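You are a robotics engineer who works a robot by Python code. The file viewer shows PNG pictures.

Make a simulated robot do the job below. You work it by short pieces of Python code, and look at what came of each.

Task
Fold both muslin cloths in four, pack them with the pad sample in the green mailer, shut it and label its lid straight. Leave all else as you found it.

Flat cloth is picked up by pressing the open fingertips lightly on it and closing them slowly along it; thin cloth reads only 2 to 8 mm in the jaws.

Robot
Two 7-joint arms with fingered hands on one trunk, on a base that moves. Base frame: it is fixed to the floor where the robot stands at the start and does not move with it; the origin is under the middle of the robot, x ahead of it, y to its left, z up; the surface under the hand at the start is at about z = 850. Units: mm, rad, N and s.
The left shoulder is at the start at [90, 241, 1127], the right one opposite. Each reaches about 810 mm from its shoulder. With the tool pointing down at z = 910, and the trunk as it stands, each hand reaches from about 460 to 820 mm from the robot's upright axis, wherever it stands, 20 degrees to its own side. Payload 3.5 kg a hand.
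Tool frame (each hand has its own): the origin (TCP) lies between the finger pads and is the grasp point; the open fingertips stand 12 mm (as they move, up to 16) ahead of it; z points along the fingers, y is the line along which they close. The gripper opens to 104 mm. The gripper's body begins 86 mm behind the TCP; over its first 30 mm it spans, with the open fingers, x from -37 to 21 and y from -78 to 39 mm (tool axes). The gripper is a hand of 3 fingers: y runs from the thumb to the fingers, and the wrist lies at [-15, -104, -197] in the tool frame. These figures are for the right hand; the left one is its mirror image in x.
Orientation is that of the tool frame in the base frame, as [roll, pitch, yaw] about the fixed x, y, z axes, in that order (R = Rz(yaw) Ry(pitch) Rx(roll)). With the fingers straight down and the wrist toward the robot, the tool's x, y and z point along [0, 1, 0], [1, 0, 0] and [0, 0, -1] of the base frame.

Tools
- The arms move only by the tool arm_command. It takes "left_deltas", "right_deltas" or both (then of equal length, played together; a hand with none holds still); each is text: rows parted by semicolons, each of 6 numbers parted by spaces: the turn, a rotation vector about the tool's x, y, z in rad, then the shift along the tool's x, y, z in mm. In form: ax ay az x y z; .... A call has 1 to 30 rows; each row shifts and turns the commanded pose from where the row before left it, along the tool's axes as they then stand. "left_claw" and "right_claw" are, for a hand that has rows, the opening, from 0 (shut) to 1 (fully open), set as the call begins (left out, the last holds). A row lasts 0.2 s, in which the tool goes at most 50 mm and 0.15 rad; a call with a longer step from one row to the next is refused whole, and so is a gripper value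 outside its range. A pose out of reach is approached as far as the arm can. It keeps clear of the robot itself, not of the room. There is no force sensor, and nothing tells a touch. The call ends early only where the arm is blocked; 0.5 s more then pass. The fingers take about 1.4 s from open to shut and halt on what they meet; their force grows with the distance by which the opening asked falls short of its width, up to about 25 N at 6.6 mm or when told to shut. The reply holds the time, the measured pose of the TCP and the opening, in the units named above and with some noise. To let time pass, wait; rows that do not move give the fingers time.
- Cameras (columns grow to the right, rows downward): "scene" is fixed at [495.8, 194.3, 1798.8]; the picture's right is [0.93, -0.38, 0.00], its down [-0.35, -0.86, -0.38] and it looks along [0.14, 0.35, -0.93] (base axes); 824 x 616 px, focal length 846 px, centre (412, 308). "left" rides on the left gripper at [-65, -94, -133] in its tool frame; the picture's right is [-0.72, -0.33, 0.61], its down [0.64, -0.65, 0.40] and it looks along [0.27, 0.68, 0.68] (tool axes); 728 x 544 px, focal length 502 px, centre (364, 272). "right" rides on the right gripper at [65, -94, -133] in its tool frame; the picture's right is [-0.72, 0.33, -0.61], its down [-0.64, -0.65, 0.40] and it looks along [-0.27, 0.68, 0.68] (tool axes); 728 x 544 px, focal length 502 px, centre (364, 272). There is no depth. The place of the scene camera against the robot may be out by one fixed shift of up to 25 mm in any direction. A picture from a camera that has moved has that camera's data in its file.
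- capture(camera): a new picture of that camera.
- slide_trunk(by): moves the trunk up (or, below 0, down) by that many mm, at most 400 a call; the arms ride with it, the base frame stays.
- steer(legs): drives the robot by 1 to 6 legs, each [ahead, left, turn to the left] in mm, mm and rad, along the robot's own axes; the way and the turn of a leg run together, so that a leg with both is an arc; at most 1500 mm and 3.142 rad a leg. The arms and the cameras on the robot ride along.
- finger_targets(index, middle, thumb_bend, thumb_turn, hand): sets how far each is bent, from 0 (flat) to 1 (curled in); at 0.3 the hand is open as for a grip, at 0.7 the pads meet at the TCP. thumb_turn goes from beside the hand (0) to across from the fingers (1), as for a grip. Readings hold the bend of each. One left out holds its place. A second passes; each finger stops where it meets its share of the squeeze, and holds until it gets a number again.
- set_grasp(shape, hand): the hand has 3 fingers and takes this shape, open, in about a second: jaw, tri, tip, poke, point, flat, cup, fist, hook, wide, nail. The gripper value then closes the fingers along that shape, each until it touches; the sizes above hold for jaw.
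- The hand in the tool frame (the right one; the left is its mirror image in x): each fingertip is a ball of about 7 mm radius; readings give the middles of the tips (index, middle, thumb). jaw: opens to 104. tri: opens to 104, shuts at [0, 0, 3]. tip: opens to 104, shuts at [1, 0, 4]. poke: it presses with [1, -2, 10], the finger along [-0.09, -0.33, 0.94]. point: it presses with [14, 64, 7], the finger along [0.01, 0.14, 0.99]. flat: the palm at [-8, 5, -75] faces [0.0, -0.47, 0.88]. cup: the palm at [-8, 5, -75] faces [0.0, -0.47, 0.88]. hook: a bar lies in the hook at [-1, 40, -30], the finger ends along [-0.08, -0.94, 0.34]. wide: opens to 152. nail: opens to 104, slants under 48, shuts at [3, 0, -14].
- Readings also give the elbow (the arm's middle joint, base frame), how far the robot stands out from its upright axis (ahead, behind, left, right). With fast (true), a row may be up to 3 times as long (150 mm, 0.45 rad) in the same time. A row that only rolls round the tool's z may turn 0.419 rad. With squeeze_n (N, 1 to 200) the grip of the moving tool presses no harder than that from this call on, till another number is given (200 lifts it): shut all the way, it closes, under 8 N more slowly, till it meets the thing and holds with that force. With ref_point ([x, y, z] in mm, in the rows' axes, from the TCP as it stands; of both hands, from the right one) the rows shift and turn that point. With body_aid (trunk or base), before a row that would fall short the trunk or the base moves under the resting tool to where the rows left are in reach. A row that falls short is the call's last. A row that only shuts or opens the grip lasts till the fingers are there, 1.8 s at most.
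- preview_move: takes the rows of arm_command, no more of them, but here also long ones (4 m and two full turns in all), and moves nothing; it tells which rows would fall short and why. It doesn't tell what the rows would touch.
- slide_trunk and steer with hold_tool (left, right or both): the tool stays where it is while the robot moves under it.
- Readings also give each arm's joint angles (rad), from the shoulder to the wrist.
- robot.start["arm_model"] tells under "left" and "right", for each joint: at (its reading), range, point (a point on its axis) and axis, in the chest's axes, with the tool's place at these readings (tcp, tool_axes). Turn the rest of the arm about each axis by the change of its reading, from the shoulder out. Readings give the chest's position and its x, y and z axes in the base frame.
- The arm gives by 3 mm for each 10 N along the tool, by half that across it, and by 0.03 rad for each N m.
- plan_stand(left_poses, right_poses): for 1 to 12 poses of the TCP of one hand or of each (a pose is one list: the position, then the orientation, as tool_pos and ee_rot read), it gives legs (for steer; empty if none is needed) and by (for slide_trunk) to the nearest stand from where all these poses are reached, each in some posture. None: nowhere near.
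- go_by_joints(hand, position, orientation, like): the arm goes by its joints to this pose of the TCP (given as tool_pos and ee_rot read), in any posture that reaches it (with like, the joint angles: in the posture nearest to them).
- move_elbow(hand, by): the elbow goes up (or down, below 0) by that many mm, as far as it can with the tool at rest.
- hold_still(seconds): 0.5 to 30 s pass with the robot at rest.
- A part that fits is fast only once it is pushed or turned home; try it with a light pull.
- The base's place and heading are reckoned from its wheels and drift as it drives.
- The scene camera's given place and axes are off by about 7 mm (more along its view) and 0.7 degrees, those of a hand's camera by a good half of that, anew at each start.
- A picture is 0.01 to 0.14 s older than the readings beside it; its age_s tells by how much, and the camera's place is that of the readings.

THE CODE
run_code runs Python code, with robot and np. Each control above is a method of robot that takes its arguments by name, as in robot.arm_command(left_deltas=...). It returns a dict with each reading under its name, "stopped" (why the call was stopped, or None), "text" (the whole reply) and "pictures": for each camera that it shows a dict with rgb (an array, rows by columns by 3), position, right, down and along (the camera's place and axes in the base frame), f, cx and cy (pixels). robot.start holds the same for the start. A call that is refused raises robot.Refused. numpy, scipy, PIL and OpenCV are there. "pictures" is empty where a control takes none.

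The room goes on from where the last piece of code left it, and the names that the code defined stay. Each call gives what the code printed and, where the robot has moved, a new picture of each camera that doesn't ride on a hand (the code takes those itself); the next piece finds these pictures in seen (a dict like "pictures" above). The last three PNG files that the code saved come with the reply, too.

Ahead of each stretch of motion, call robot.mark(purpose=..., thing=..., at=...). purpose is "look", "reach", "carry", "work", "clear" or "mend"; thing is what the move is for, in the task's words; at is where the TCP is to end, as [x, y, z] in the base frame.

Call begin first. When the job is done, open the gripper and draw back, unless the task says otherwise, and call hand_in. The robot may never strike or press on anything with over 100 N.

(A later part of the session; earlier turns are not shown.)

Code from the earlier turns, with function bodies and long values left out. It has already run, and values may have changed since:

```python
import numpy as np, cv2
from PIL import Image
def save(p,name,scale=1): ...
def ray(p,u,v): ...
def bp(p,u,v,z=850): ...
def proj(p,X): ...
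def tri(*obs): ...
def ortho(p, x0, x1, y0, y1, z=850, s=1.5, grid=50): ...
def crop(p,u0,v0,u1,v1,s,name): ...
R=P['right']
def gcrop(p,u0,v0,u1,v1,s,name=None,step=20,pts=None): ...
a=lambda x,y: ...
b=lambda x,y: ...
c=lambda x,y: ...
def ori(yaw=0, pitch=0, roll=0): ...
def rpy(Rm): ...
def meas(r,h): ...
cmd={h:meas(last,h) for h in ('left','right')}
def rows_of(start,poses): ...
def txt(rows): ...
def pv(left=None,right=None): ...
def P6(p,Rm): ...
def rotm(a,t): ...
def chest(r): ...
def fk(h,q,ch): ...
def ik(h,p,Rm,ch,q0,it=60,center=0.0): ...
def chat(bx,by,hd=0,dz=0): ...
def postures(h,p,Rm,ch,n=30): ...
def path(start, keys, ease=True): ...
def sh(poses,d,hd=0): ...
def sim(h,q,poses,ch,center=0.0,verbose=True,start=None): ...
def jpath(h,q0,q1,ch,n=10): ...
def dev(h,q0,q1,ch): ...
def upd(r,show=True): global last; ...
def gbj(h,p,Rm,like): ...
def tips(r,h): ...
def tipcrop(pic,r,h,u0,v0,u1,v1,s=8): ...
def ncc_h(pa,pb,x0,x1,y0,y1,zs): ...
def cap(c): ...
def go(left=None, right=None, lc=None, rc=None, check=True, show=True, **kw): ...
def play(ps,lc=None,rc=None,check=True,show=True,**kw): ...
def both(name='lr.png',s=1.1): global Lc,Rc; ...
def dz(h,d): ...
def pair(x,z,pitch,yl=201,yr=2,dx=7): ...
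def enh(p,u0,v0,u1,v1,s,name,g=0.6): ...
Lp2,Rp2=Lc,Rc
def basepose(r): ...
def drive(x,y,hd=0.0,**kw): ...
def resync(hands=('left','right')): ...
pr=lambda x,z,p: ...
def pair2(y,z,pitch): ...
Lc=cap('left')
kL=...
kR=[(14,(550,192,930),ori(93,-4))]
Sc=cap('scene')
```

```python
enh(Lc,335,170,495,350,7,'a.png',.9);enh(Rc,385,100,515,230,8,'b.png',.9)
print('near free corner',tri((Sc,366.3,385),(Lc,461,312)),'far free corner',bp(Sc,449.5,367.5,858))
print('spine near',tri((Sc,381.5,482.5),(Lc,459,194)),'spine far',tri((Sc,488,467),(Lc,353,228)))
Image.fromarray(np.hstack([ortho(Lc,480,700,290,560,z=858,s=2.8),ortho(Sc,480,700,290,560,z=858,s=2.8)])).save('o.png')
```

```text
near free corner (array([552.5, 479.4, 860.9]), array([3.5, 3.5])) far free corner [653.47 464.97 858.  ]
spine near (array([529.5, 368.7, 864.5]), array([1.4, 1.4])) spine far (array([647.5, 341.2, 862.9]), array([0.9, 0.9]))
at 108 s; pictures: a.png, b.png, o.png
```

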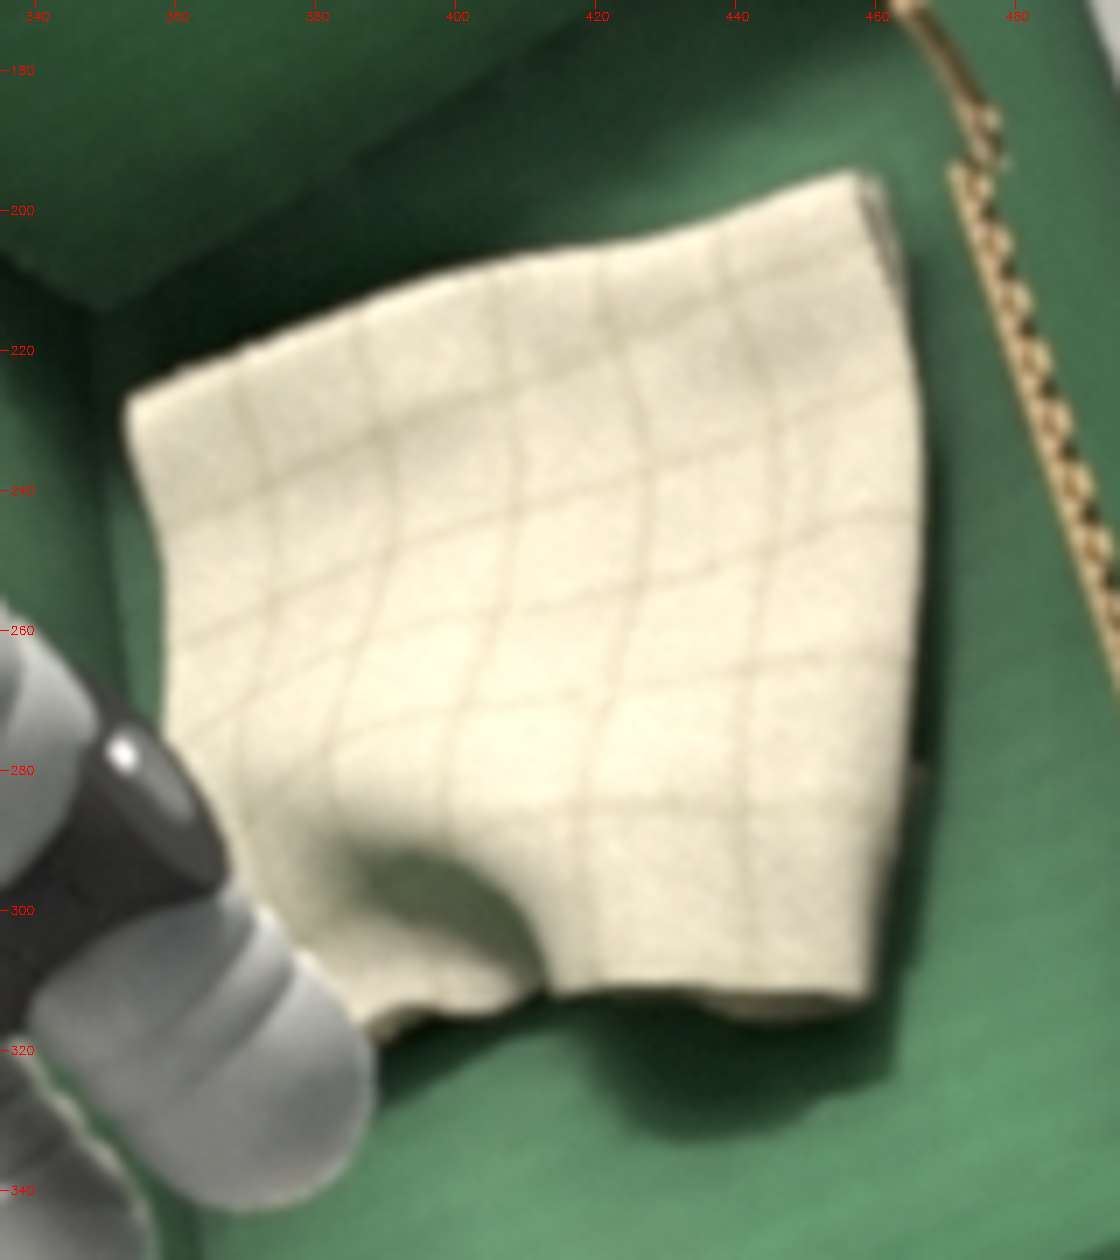

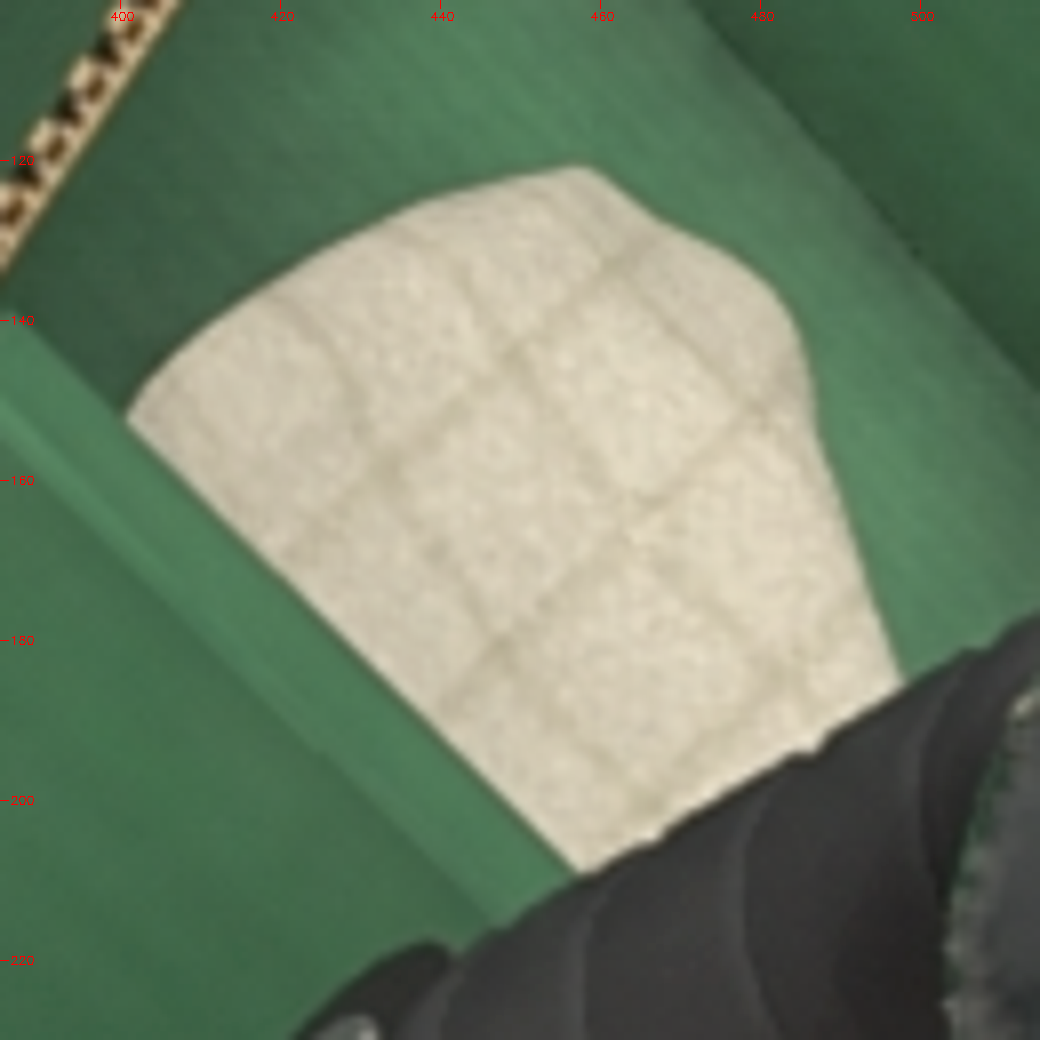

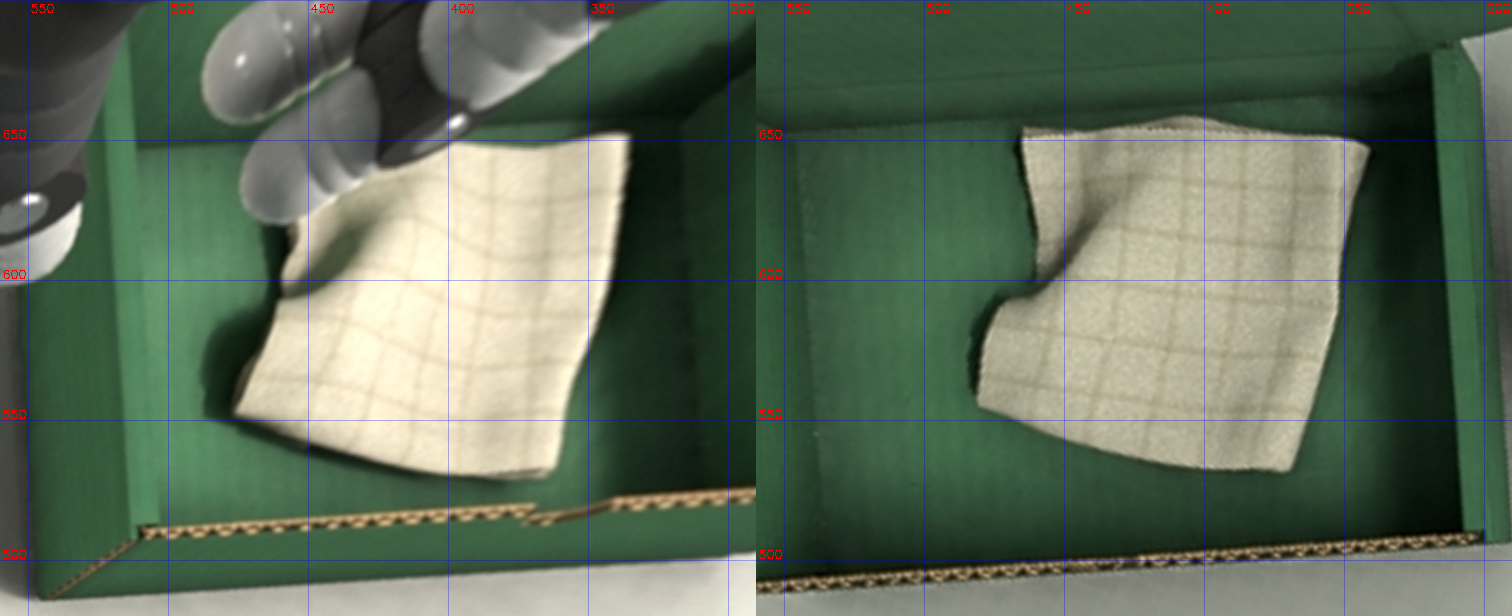

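```python
print('corner',tri((Sc,366.3,385),(Lc,458,312),(Rc,458,121)))
print('grid line 2 at edge',tri((Sc,376,382.5),(Lc,440,311),(Rc,467,129)))
print('grid line 3 at edge',tri((Sc,392.5,380.5),(Lc,419,311),(Rc,483,138)))
print('grid x',tri((Sc,379,401),(Lc,441.5,285),(Rc,449,145)), tri((Sc,396,397.5),(Lc,418,285),(Rc,464,164)))
print('lower bit',bp(Lc,466,281,856),bp(Lc,445,315.5,862))
ims=[cap('left')['rgb'].astype(float) for _ in range(8)]
A=dict(Lc);A['rgb']=np.mean(ims,0).astype(np.uint8)
enh(A,380,255,490,345,12,'a.png',.5)
ims=[cap('scene')['rgb'].astype(float) for _ in range(8)]
B=dict(Sc);B['rgb']=np.mean(ims,0).astype(np.uint8)
enh(B,350,350,470,440,11,'b.png',.6)
```

```text
corner (array([552.1, 479.2, 862. ]), array([3.7, 1.6, 2.5]))
grid line 2 at edge (array([563.1, 475.9, 866.5]), array([4. , 1.9, 4.7]))
grid line 3 at edge (array([578.6, 471.2, 872.9]), array([6. , 1.2, 6.9]))
grid x (array([559.3, 452.5, 861.5]), array([5.5, 3.9, 5.7])) (array([578.1, 446.9, 865.1]), array([6.6, 5.1, 7.2]))
lower bit [541.65 450.19 856.  ] [562.74 476.73 862.  ]
at 108 s; pictures: a.png, b.png
```

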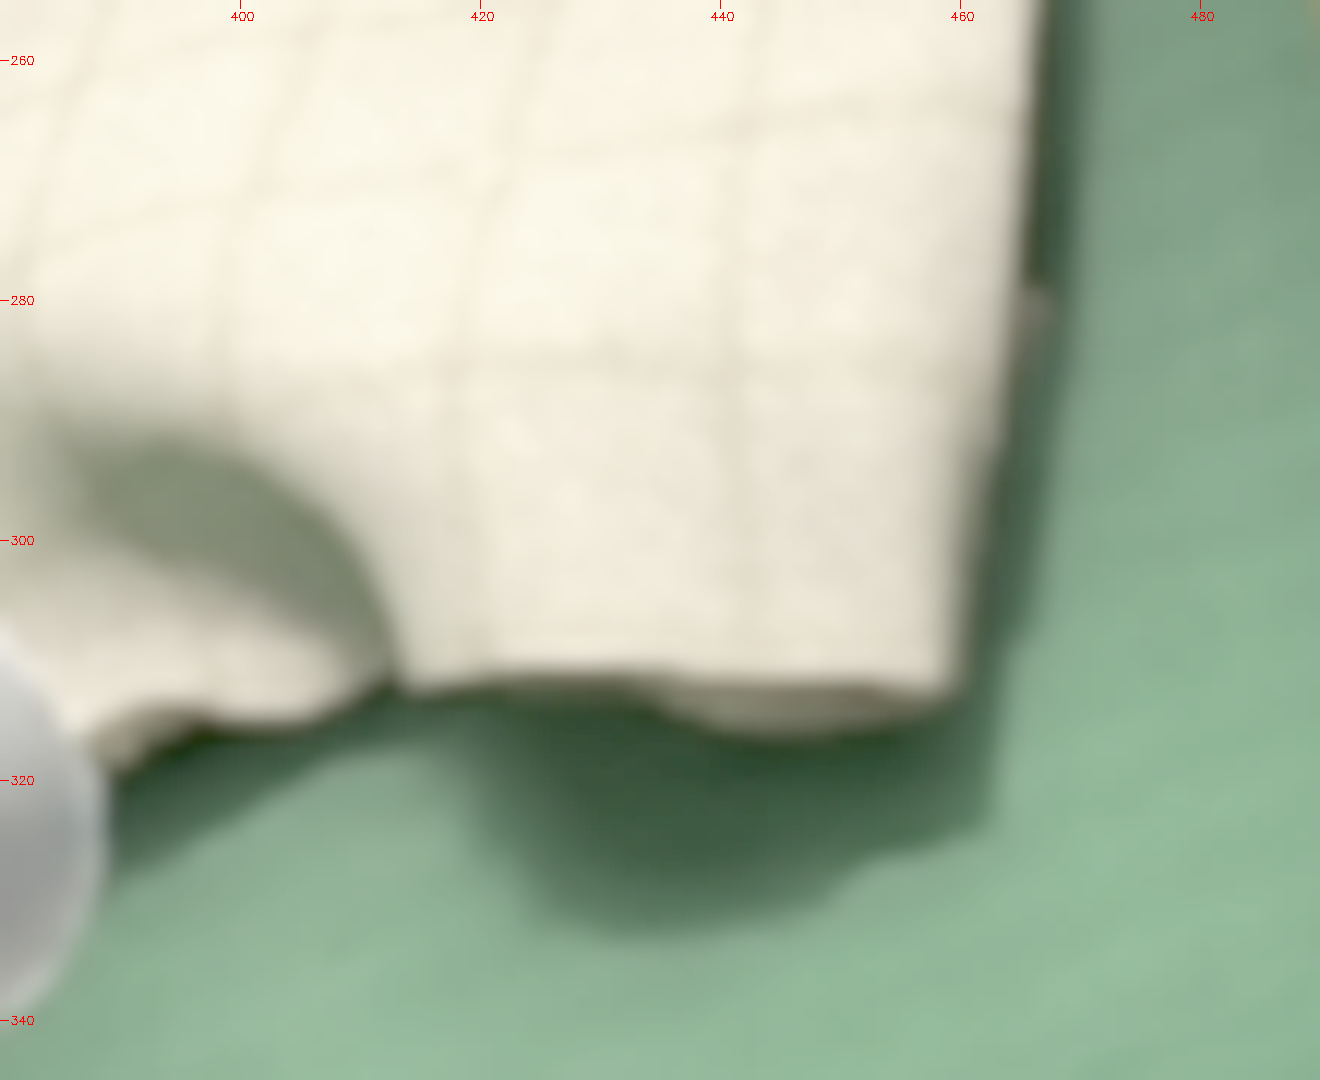

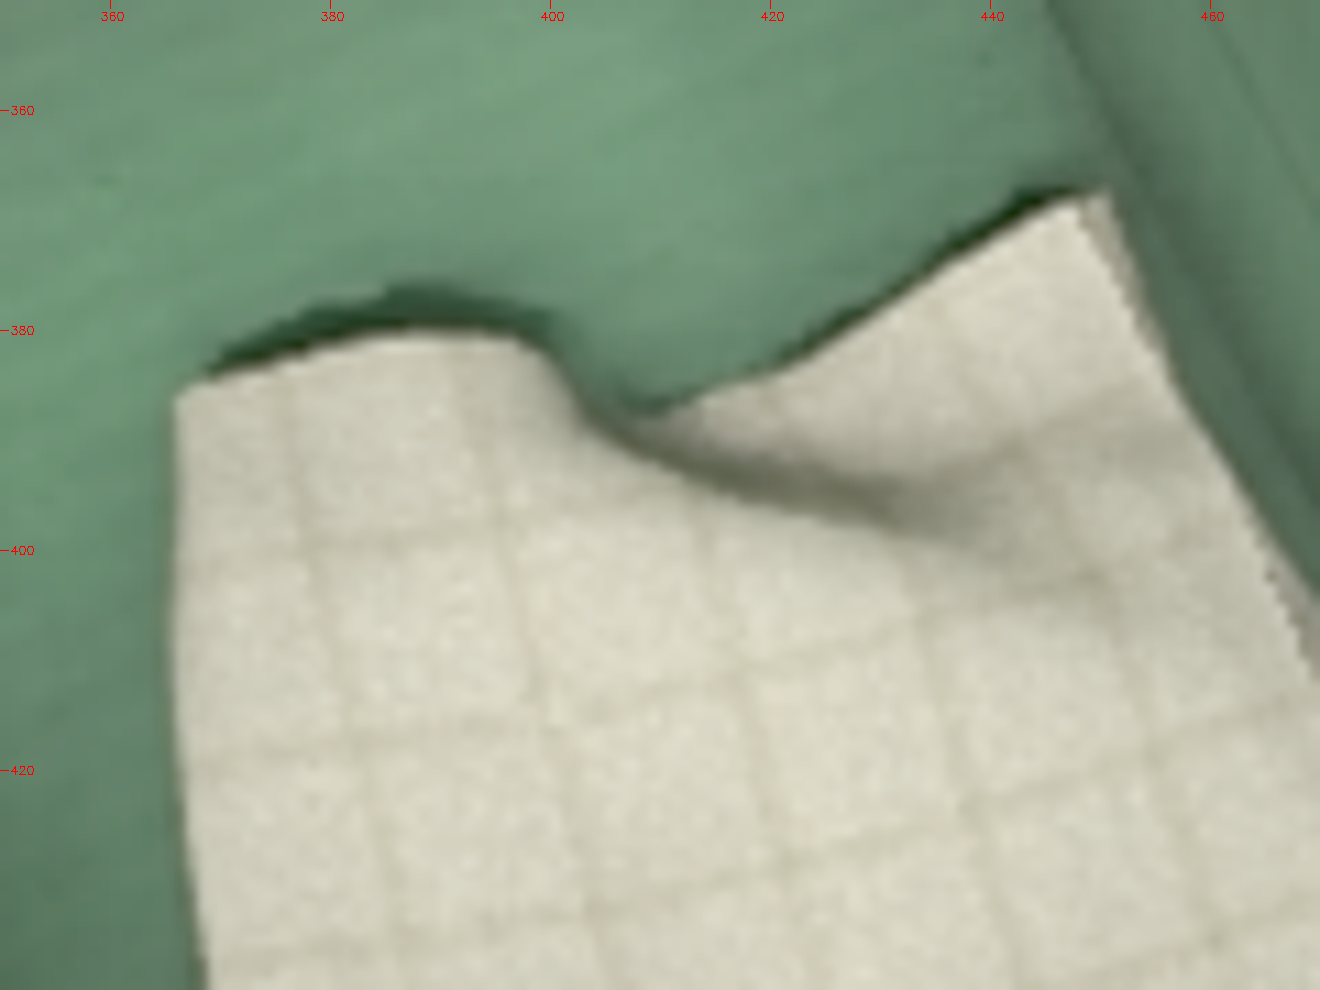

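```python
robot.mark(purpose='mend',thing='cream muslin cloth',at=[568,466,870])
kL=[(7,(570,480,975),ori(-84,0,4)),(12,(586,463,893),ori(-86,0,5)),(15,(579,464,878),ori(-86,0,5)),(18,(567,466,870),ori(-86,0,5))]
kR=[(6,(551,192,880),ori(92,-4)),(11,(551,192,861),ori(92,-4))]
r=go(kL,kR,lc=0)
print(r['right_fingertips'],tips(r,'right'))
both()
```

```text
t 112.0 stopped None base [23.6, 429.0, 0.003] chest [94.1, 427.7, 1132.1]
left [565.7 466.5 870.5] err [-1.3  0.5  0.5] rot err [-0.2  0.1 -0. ] w 0.0 q [ 1.59  0.52 -1.51  1.54  1.7  -0.93 -0.6 ] elb [387.7, 793.4, 1077.3]
right [551.3 191.3 863.3] err [ 0.3 -0.7  2.3] rot err [ 0.4  0.1 -0.1] w 31.2 q [ 1.61  0.89 -1.53  1.48  2.   -1.2  -1.14] elb [323.1, -27.7, 1094.4]
[[6.1, 21.6, 4.2], [-11.5, 22.0, 3.2], [0.0, -24.0, 2.8]] [[544.48 212.37 857.75]
 [562.05 213.43 858.69]
 [552.11 167.18 862.03]]
at 112 s; pictures: scene, lr.png
```

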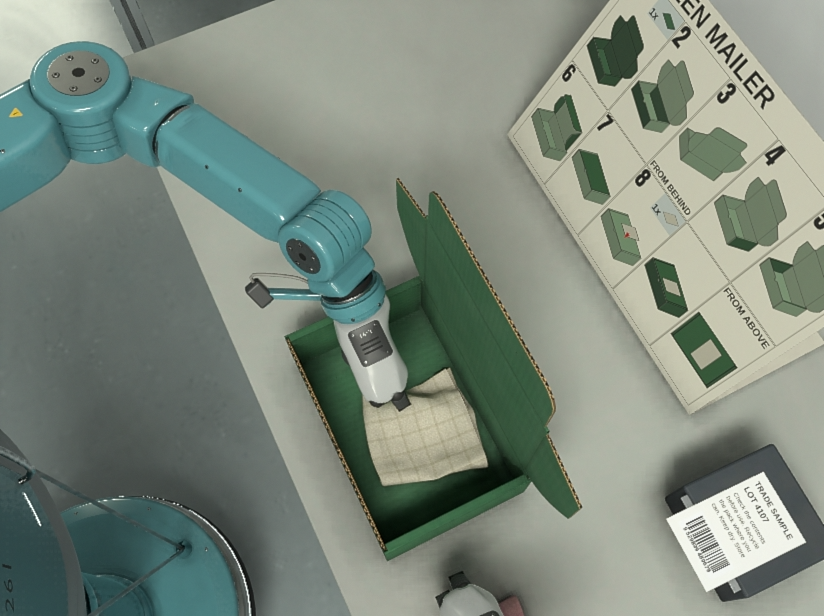

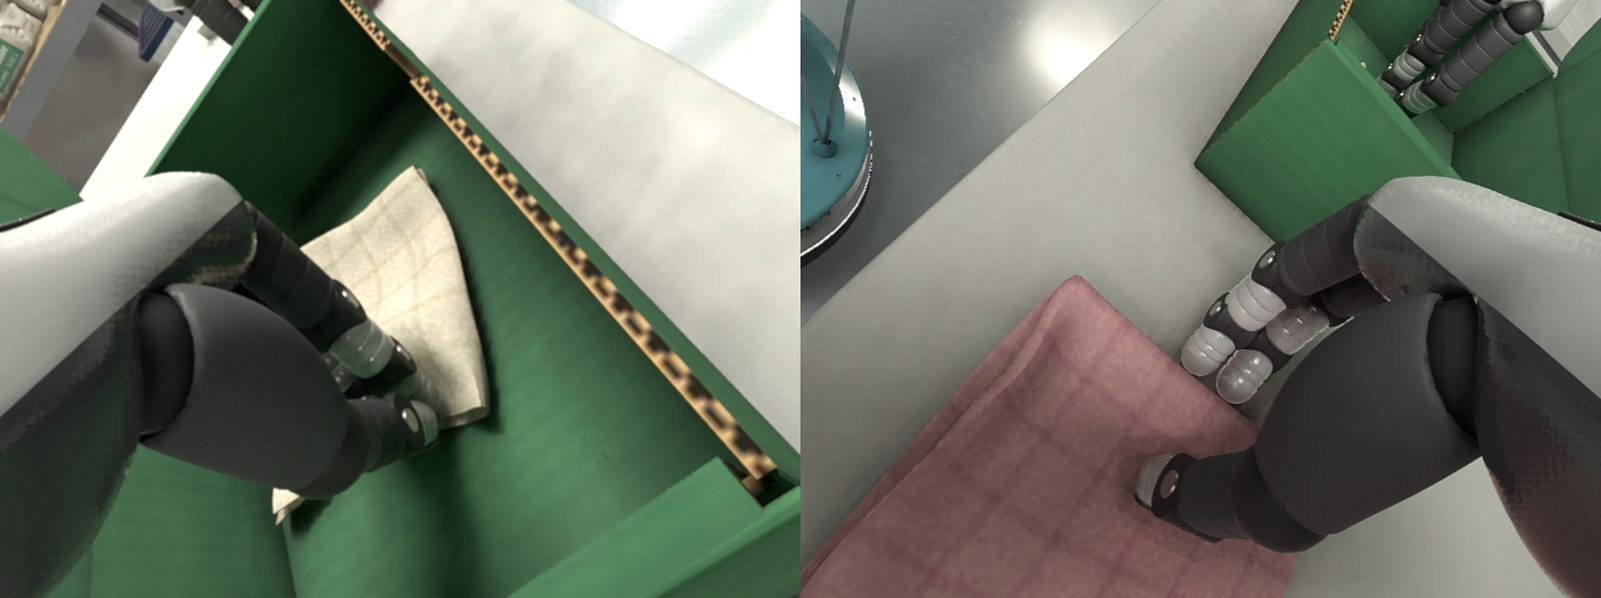

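```python
robot.mark(purpose='reach',thing='pink muslin cloth',at=[551,192,861])
r=go([(4,(567,468,930),ori(-86,0,5)),(8,(555,500,1005),ori(-82,0,3)),(14,(500,600,1060),ori(-70))],[(1,*dz('right',-.3))],rc=0,squeeze_n=7.5)
r=go(None,[(2,*dz('right',1.5))],rc=0,squeeze_n=15)
print(r['right_fingertips'])
both();Sc=cap('scene');gcrop(Sc,270,260,550,570,3.5,'a.png')
```

```text
t 115.2 stopped None base [23.6, 429.0, 0.003] chest [95.3, 428.4, 1129.5]
left [ 497.1  599.6 1060.4] err [-2.9 -0.4  0.4] rot err [ 0.  -0.2 -0.3] w 0.0 q [ 1.96  0.98 -1.37  1.89  1.96 -1.25 -0.27] elb [299.5, 906.3, 1166.6]
right [551.4 191.  863.1] err [ 0.4 -1.   2.4] rot err [ 0.1  0.  -0.1] w 0.3 q [ 1.61  0.89 -1.53  1.48  2.   -1.2  -1.14] elb [323.4, -32.5, 1096.7]
t 115.9 stopped None base [23.6, 429.1, 0.003] chest [95.4, 428.5, 1129.4]
left [ 498.4  599.6 1061.2] err [-1.6 -0.4  1.2] rot err [ 0.1 -0.1  0.2] w 0.0 q [ 1.96  0.98 -1.37  1.89  1.95 -1.25 -0.26] elb [299.5, 906.3, 1166.6]
right [551.3 191.4 863.2] err [ 0.3 -0.6  1. ] rot err [ 0.1  0.1 -0.1] w 0.3 q [ 1.61  0.89 -1.53  1.48  2.   -1.2  -1.14] elb [323.4, -32.5, 1096.7]
[[5.8, 2.7, 4.2], [-11.1, 4.1, 5.3], [-2.9, -9.4, 4.3]]
at 116 s; pictures: scene, lr.png, a.png
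```

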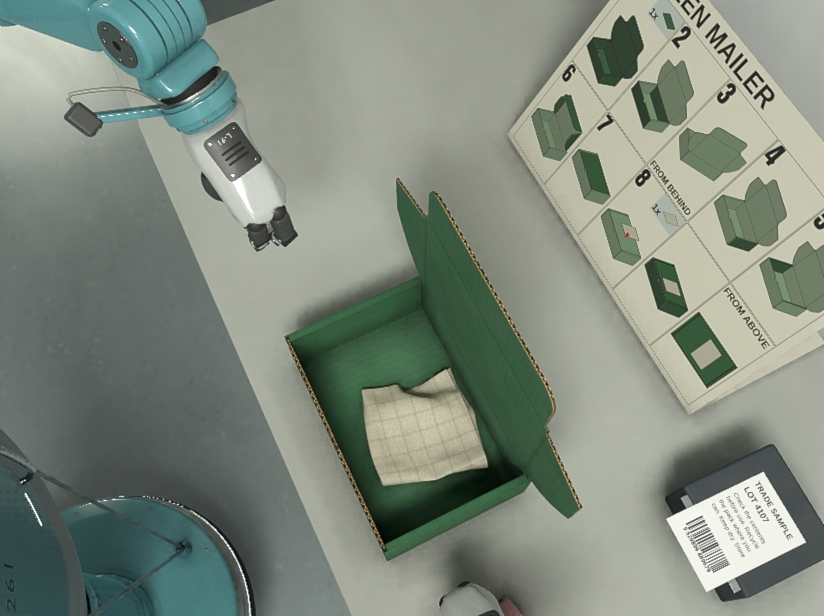

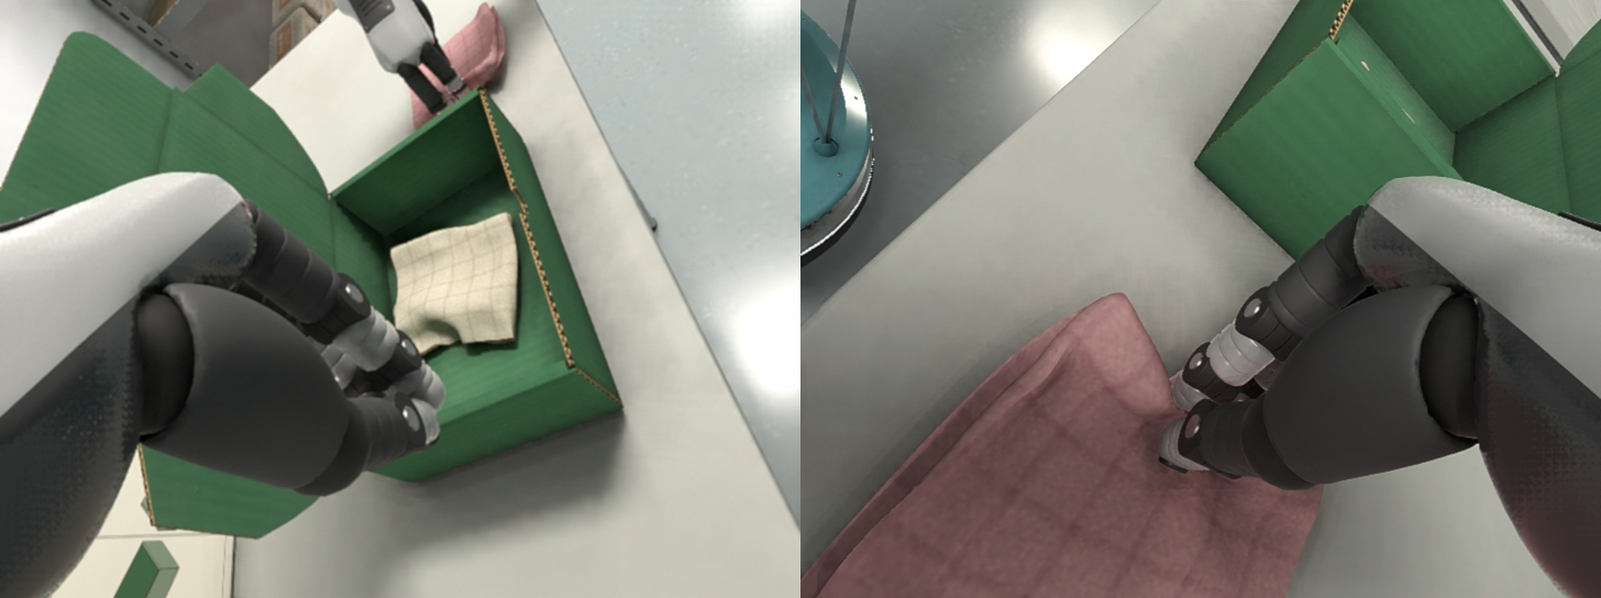

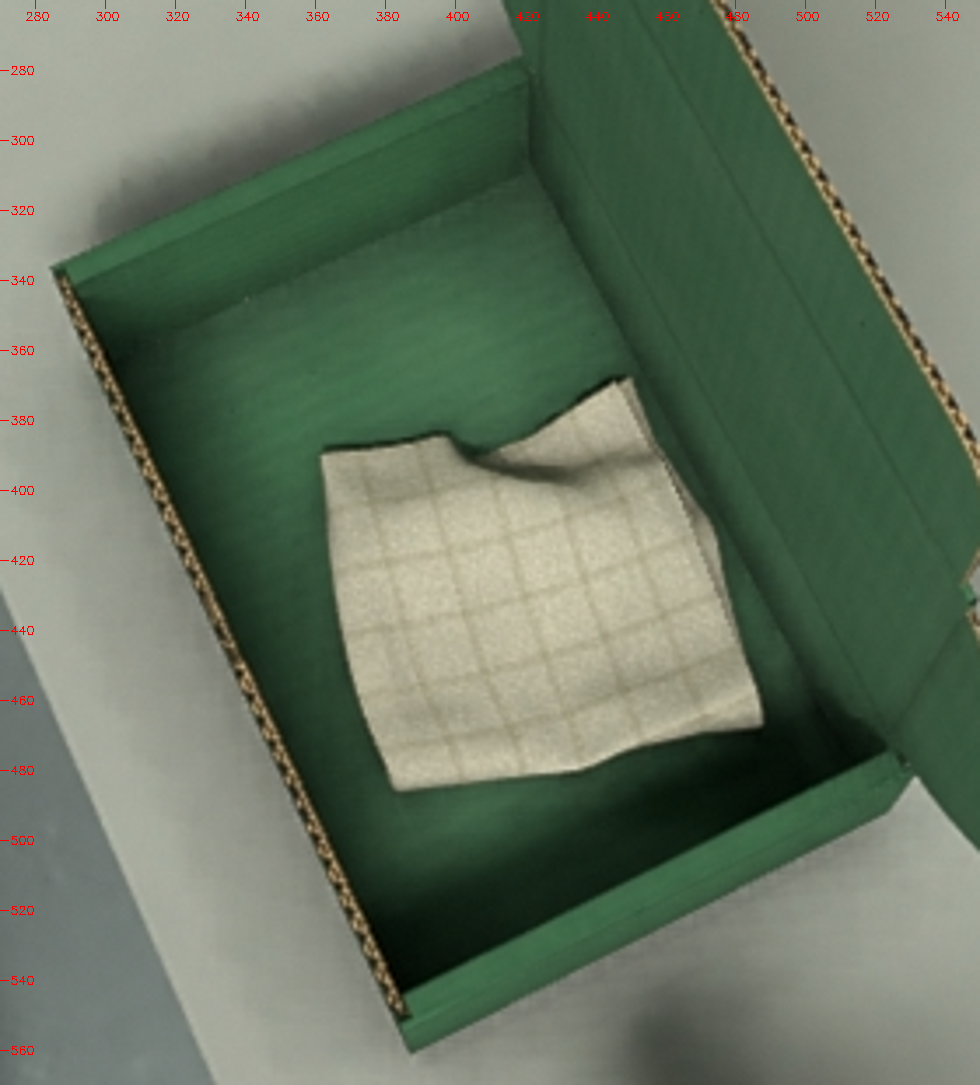

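```python
robot.mark(purpose='carry',thing='pink muslin cloth',at=[570,330,1072])
r=go(None,[(5,(551,182,915),ori(92,-3)),(10,(555,190,1010),ori(92,0,-3)),(14,(562,245,1068),ori(93,0,-5)),(19,(570,335,1072),ori(94,0,-6))])
both();Sc=cap('scene');gcrop(Sc,290,300,570,610,3.5,'a.png')
```

```text
t 120.1 stopped None base [23.6, 429.0, 0.003] chest [94.5, 428.1, 1132.0]
left [ 498.3  599.1 1060. ] err [-1.7 -0.9 -0. ] rot err [ 0.1 -0.   0.2] w 0.0 q [ 1.96  0.98 -1.37  1.89  1.95 -1.24 -0.26] elb [301.5, 902.0, 1167.8]
right [ 569.8  334.  1072.8] err [-0.2 -1.   0.8] rot err [-0.  -0.1 -0. ] w 0.3 q [ 1.98  0.58 -1.43  1.41  2.09 -1.32 -0.81] elb [374.5, 45.0, 1187.0]
at 121 s; pictures: scene, lr.png, a.png
```

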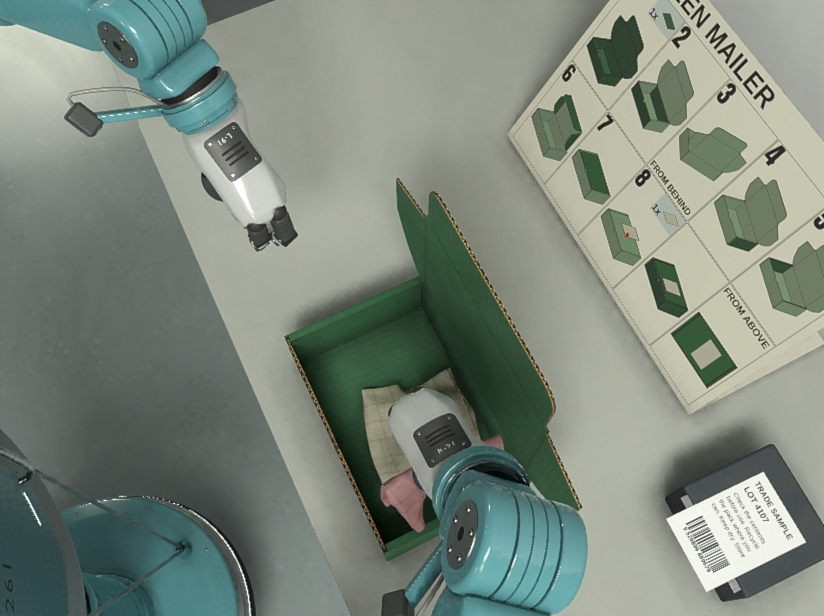

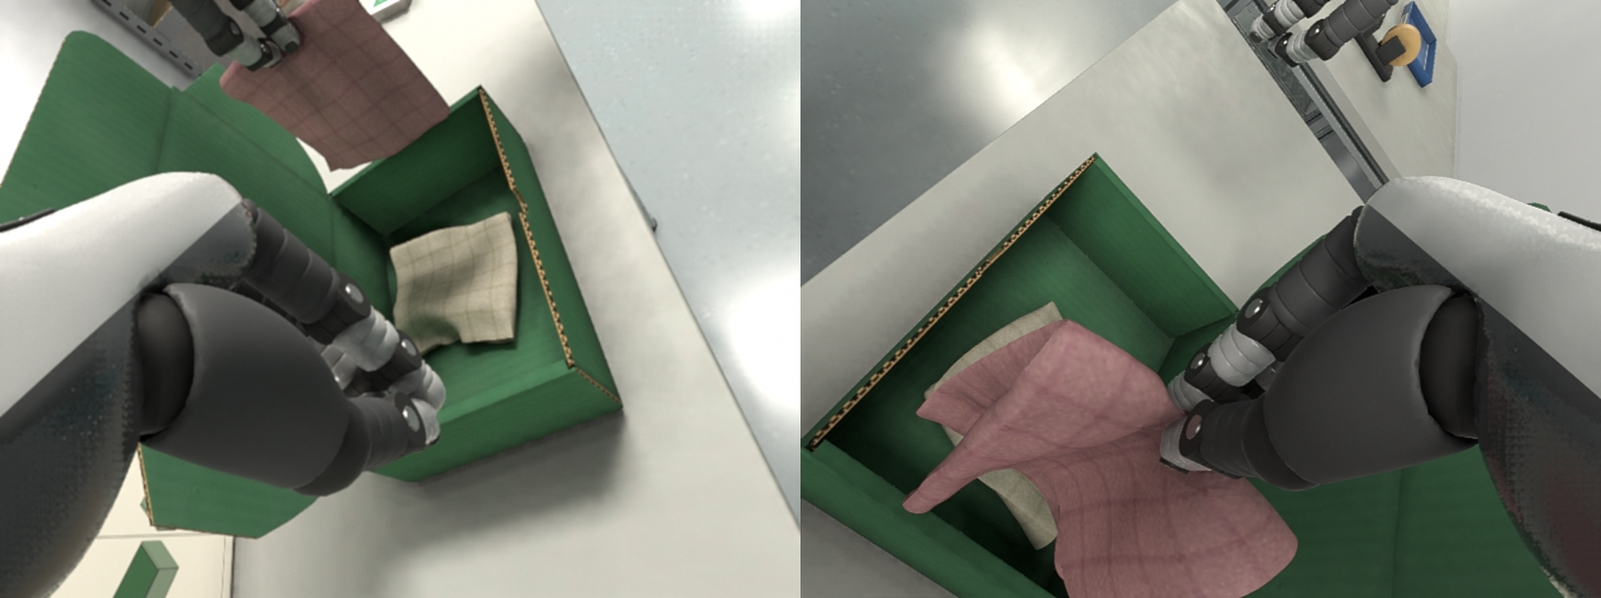

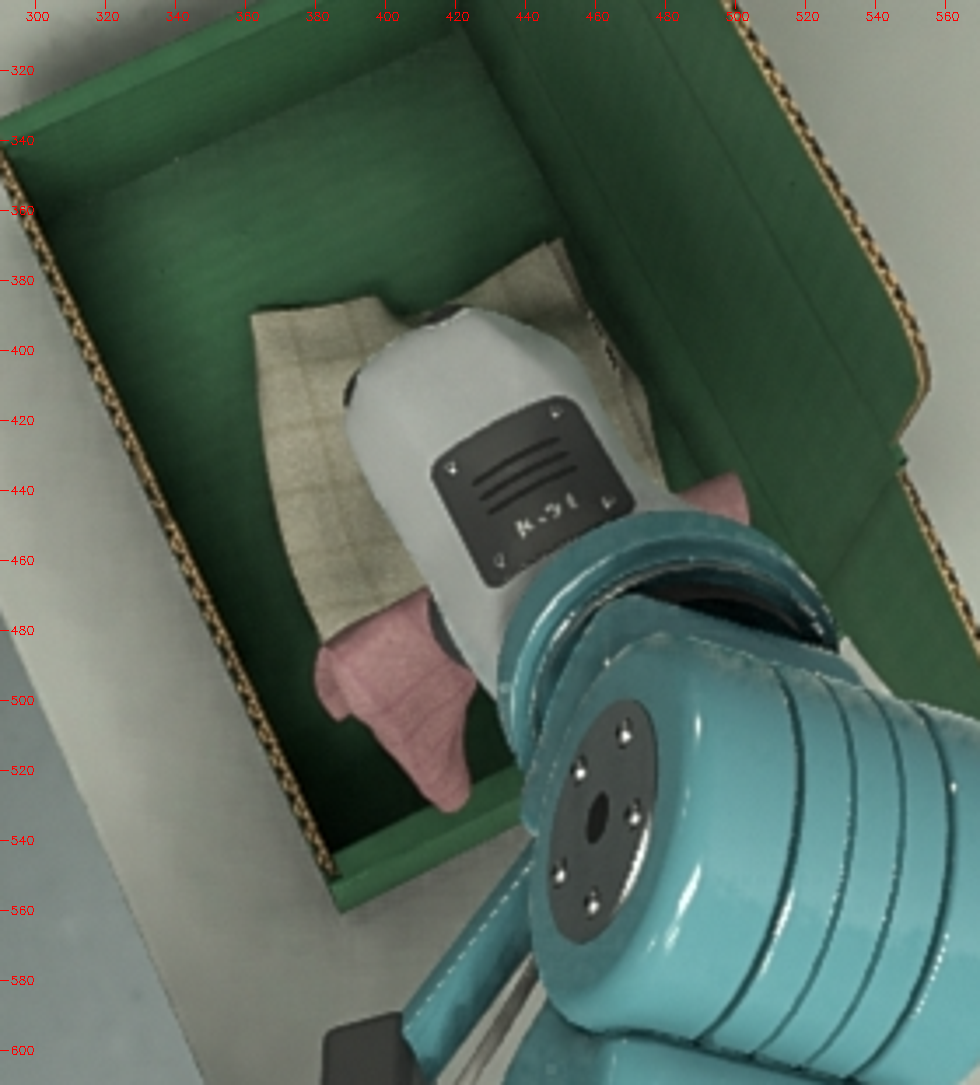

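```python
print(tri((Rc,106,378),(Lc,409,106)),bp(Rc,100,462,960),bp(Lc,305,153,955))
robot.mark(purpose='carry',thing='pink muslin cloth',at=[584,470,886])
r=go(None,[(4,(578,362,1040),ori(94,0,-6)),(8,(581,366,982),ori(94,0,-6)),(11,(582,386,967),ori(94,0,-6)),(15,(583,434,918),ori(94,0,-6)),(19,(584,470,886),ori(94,0,-6))])
both()
```

```text
(array([524.3, 327.6, 942.5]), array([1.6, 1.6])) [543.31 294.15 960.  ] [631.19 319.22 955.  ]
t 125.4 stopped None base [23.6, 429.0, 0.003] chest [95.1, 428.6, 1130.3]
left [ 498.   599.1 1060.3] err [-2.  -0.9  0.3] rot err [ 0.1 -0.1  0.2] w 0.0 q [ 1.96  0.98 -1.37  1.89  1.95 -1.24 -0.26] elb [301.5, 902.0, 1167.8]
right [585.2 470.2 886. ] err [1.2 0.2 0. ] rot err [-0.  -0.2  0.1] w 0.3 q [ 1.68  0.24 -1.58  1.24  1.86 -0.95 -0.79] elb [410.7, 144.1, 1099.7]
at 126 s; pictures: scene, lr.png
```

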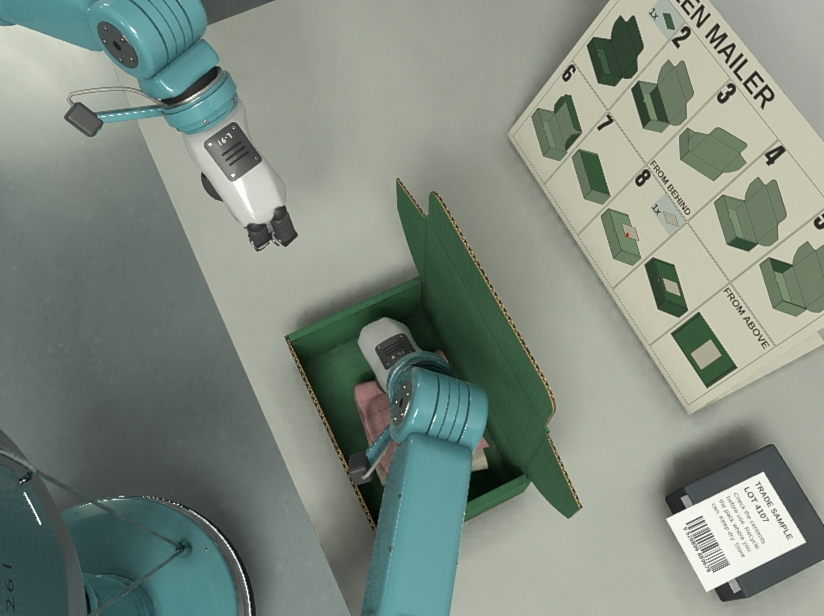

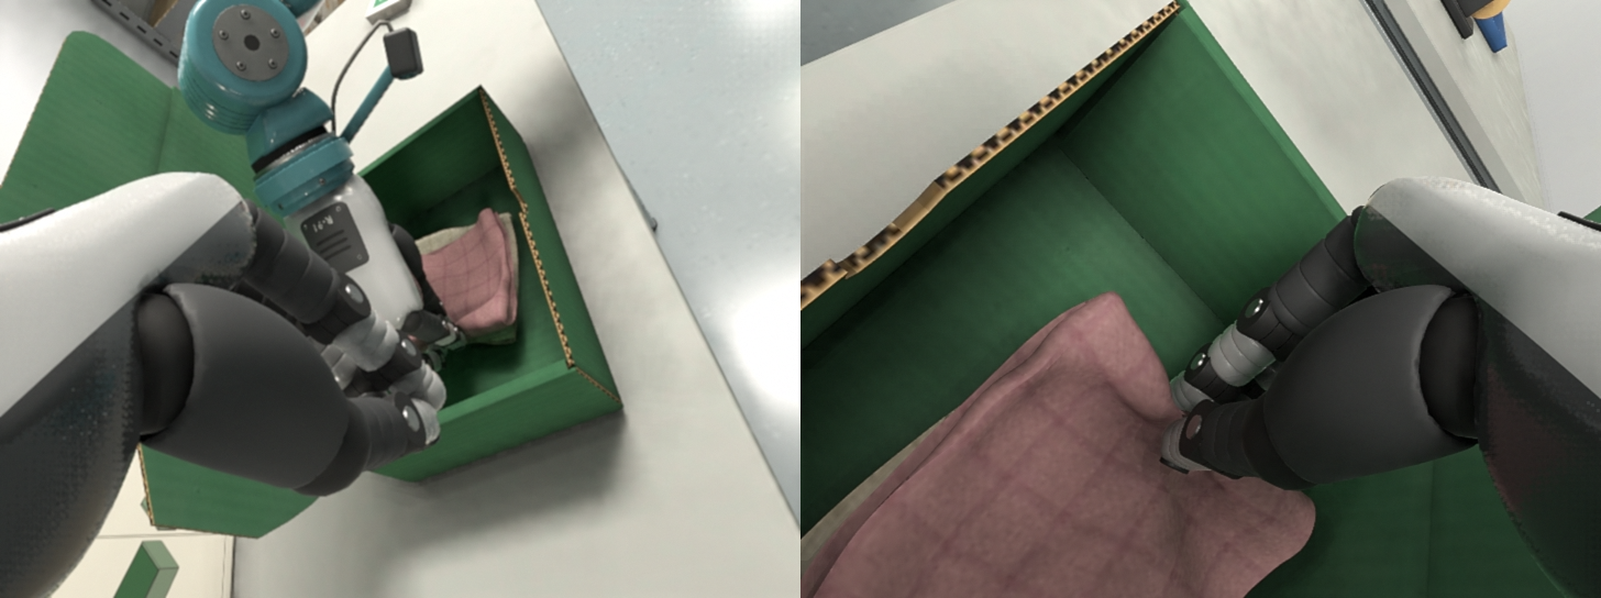

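```python
Rk=dict(R);Rk['cx']+=7;Rk['cy']+=5
A_=tri((Lp2,549/1.1,88/1.1),(Rk,330+460/6,330+155/6));B_=tri((Lp2,598/1.1,133/1.1),(Rk,330+210/6,330+372/6),(Rp2,347/1.1,336/1.1))
print(A_,B_)
zt=(A_[0][2]+B_[0][2])/2
C_=bp(Lp2,752/1.1,7/1.1,zt);print(C_,bp(Lp2,599/1.1,145/1.1),bp(Rp2,334/1.1,333/1.1))
A2=bp(Lp2,549/1.1,88/1.1,zt);B2=bp(Lp2,598/1.1,133/1.1,zt)
print('centre',(A2+C_)/2,'short',np.linalg.norm(A2-B2),'long',np.linalg.norm(C_-B2),'yaw',np.degrees(np.arctan2(*(A2-B2)[1::-1])),np.degrees(np.arctan2(*(B2-C_)[1::-1]))-90)
```

```text
(array([677.4, -65.3, 851.9]), array([1.6, 1.6])) (array([605.3, -32.3, 861.6]), array([1.9, 1.7, 0.4]))
[ 565.37 -137.46  856.75] [607.58 -32.14 850.  ] [607.8  -25.63 850.  ]
centre [ 618.9  -100.7   856.75] short 69.45181864923143 long 109.63393560867105 yaw -23.110029824853427 -23.189712499637253
at 126 s; pictures: none, as the robot has not moved
```

```python
robot.mark(purpose='clear',thing='pink muslin cloth',at=[570,455,985])
r=go(None,[(2,*cmd['right']),(5,(584,474,915),ori(94,0,-6)),(9,(572,455,990),ori(92,0,-6))],rc=.2,show=False)
robot.mark(purpose='reach',thing='pad sample',at=[592,-90,935])
r=go(None,[(6,(540,290,1015),ori(62)),(13,(540,50,1000),ori(15)),(21,(592,-90,935),ori(-23))],rc=.9)
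both();Sc=cap('scene');gcrop(Sc,270,260,550,570,3.5,'a.png')
```

```text
t 133.0 stopped None base [23.6, 429.0, 0.003] chest [96.2, 428.1, 1131.9]
left [ 498.   599.1 1060.3] err [-2.  -0.9  0.3] rot err [ 0.1 -0.1  0.2] w 0.0 q [ 1.96  0.98 -1.37  1.89  1.95 -1.24 -0.26] elb [300.2, 905.2, 1167.3]
right [592.3 -90.1 935.6] err [ 0.3 -0.1  0.6] rot err [-0.3 -0.  -0.1] w 94.6 q [ 1.94  1.33 -1.77  1.57  1.18 -1.04  0.76] elb [210.8, -100.7, 1139.4]
at 133 s; pictures: scene, lr.png, a.png
```

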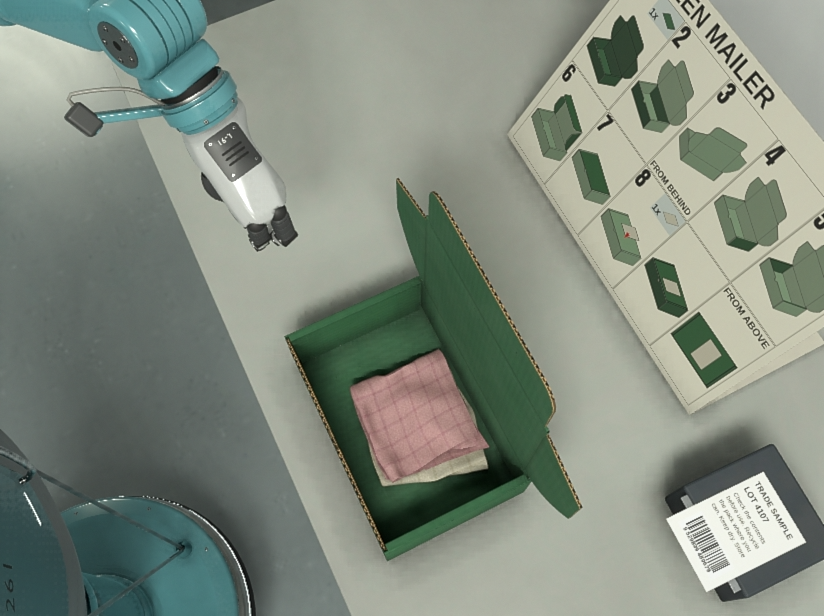

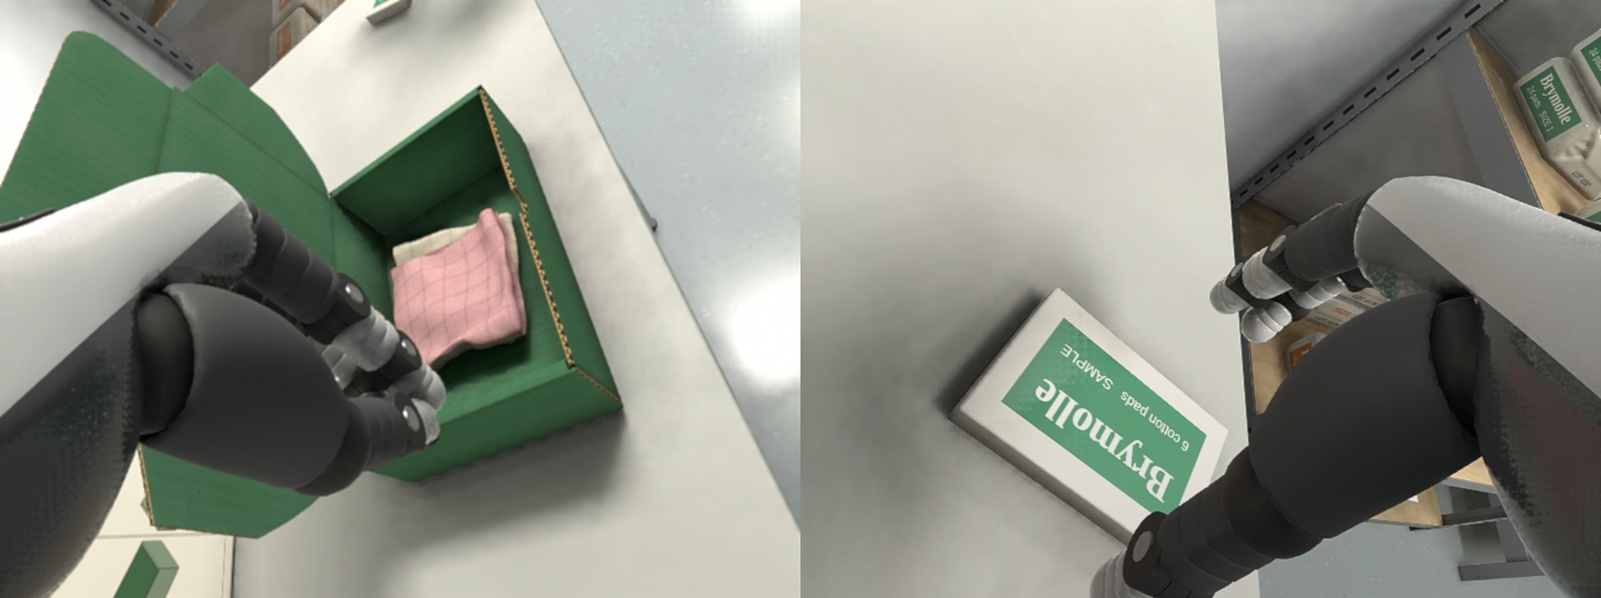

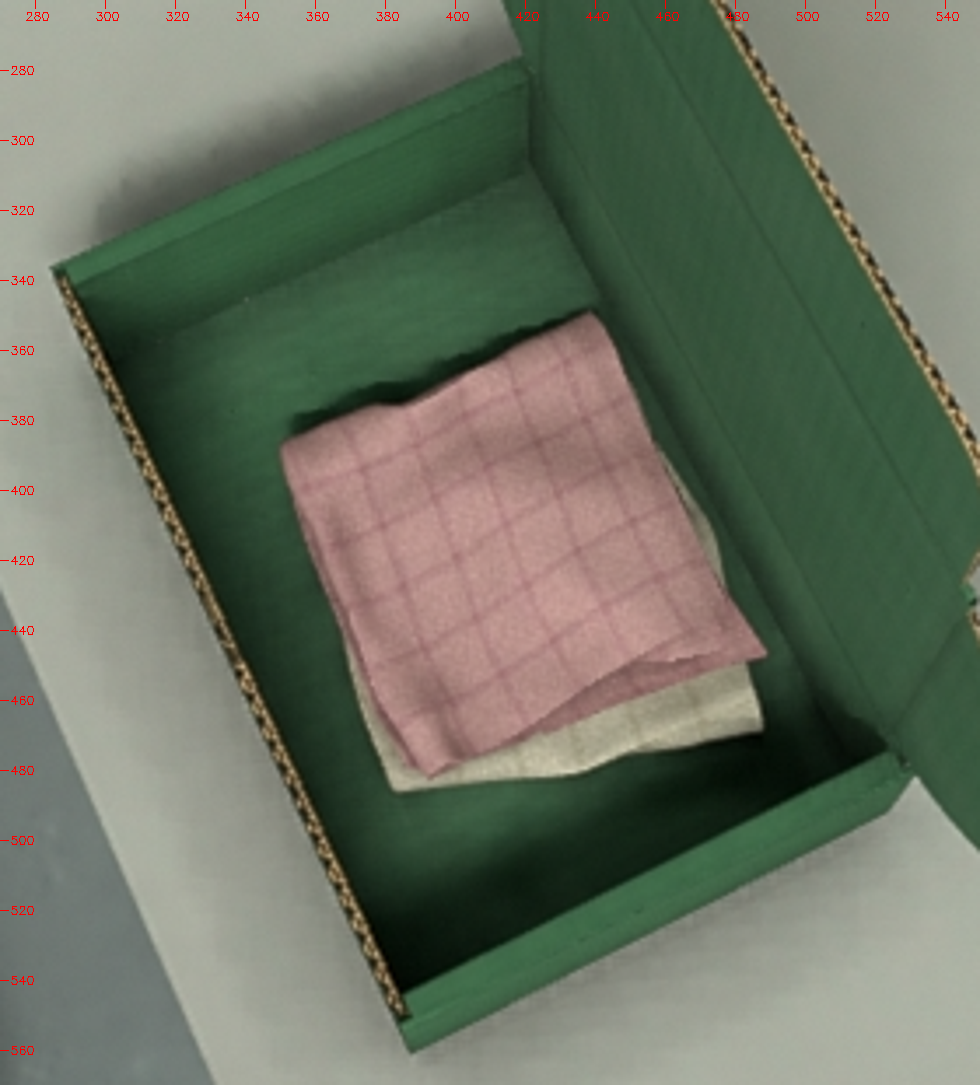

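```python
enh(Rc,120,245,410,500,4.5,'a.png',1)
Bb=bp(Rc,150/1.1,416/1.1,850);print(Bb)
for z in (858,862,866,870):
    A2,B2,D2=bp(Rc,258/1.1,289/1.1,z),bp(Rc,159/1.1,409/1.1,z),bp(Rc,429/1.1,432/1.1,z);print(z,A2,B2,D2,(B2+D2)/2,np.linalg.norm(A2-B2),np.linalg.norm(A2-D2),np.degrees(np.arctan2(*(A2-D2)[1::-1]))-90)
```

```text
[602.56 -38.64 850.  ]
858 [667.82 -67.64 858.  ] [603.18 -39.37 858.  ] [ 623.07 -169.    858.  ] [ 613.12 -104.18  858.  ] 70.55994928602978 110.79517403007159 -23.82298730057481
862 [665.2  -66.23 862.  ] [601.79 -38.49 862.  ] [ 621.3  -165.65  862.  ] [ 611.55 -102.07  862.  ] 69.21274261708412 108.6797530462039 -23.822987300574866
866 [662.58 -64.81 866.  ] [600.4  -37.61 866.  ] [ 619.54 -162.29  866.  ] [609.97 -99.95 866.  ] 67.86553594813843 106.5643320623362 -23.82298730057485
870 [659.96 -63.39 870.  ] [599.01 -36.73 870.  ] [ 617.77 -158.94  870.  ] [608.39 -97.83 870.  ] 66.51832927919267 104.44891107846841 -23.82298730057481
at 133 s; pictures: a.png
```

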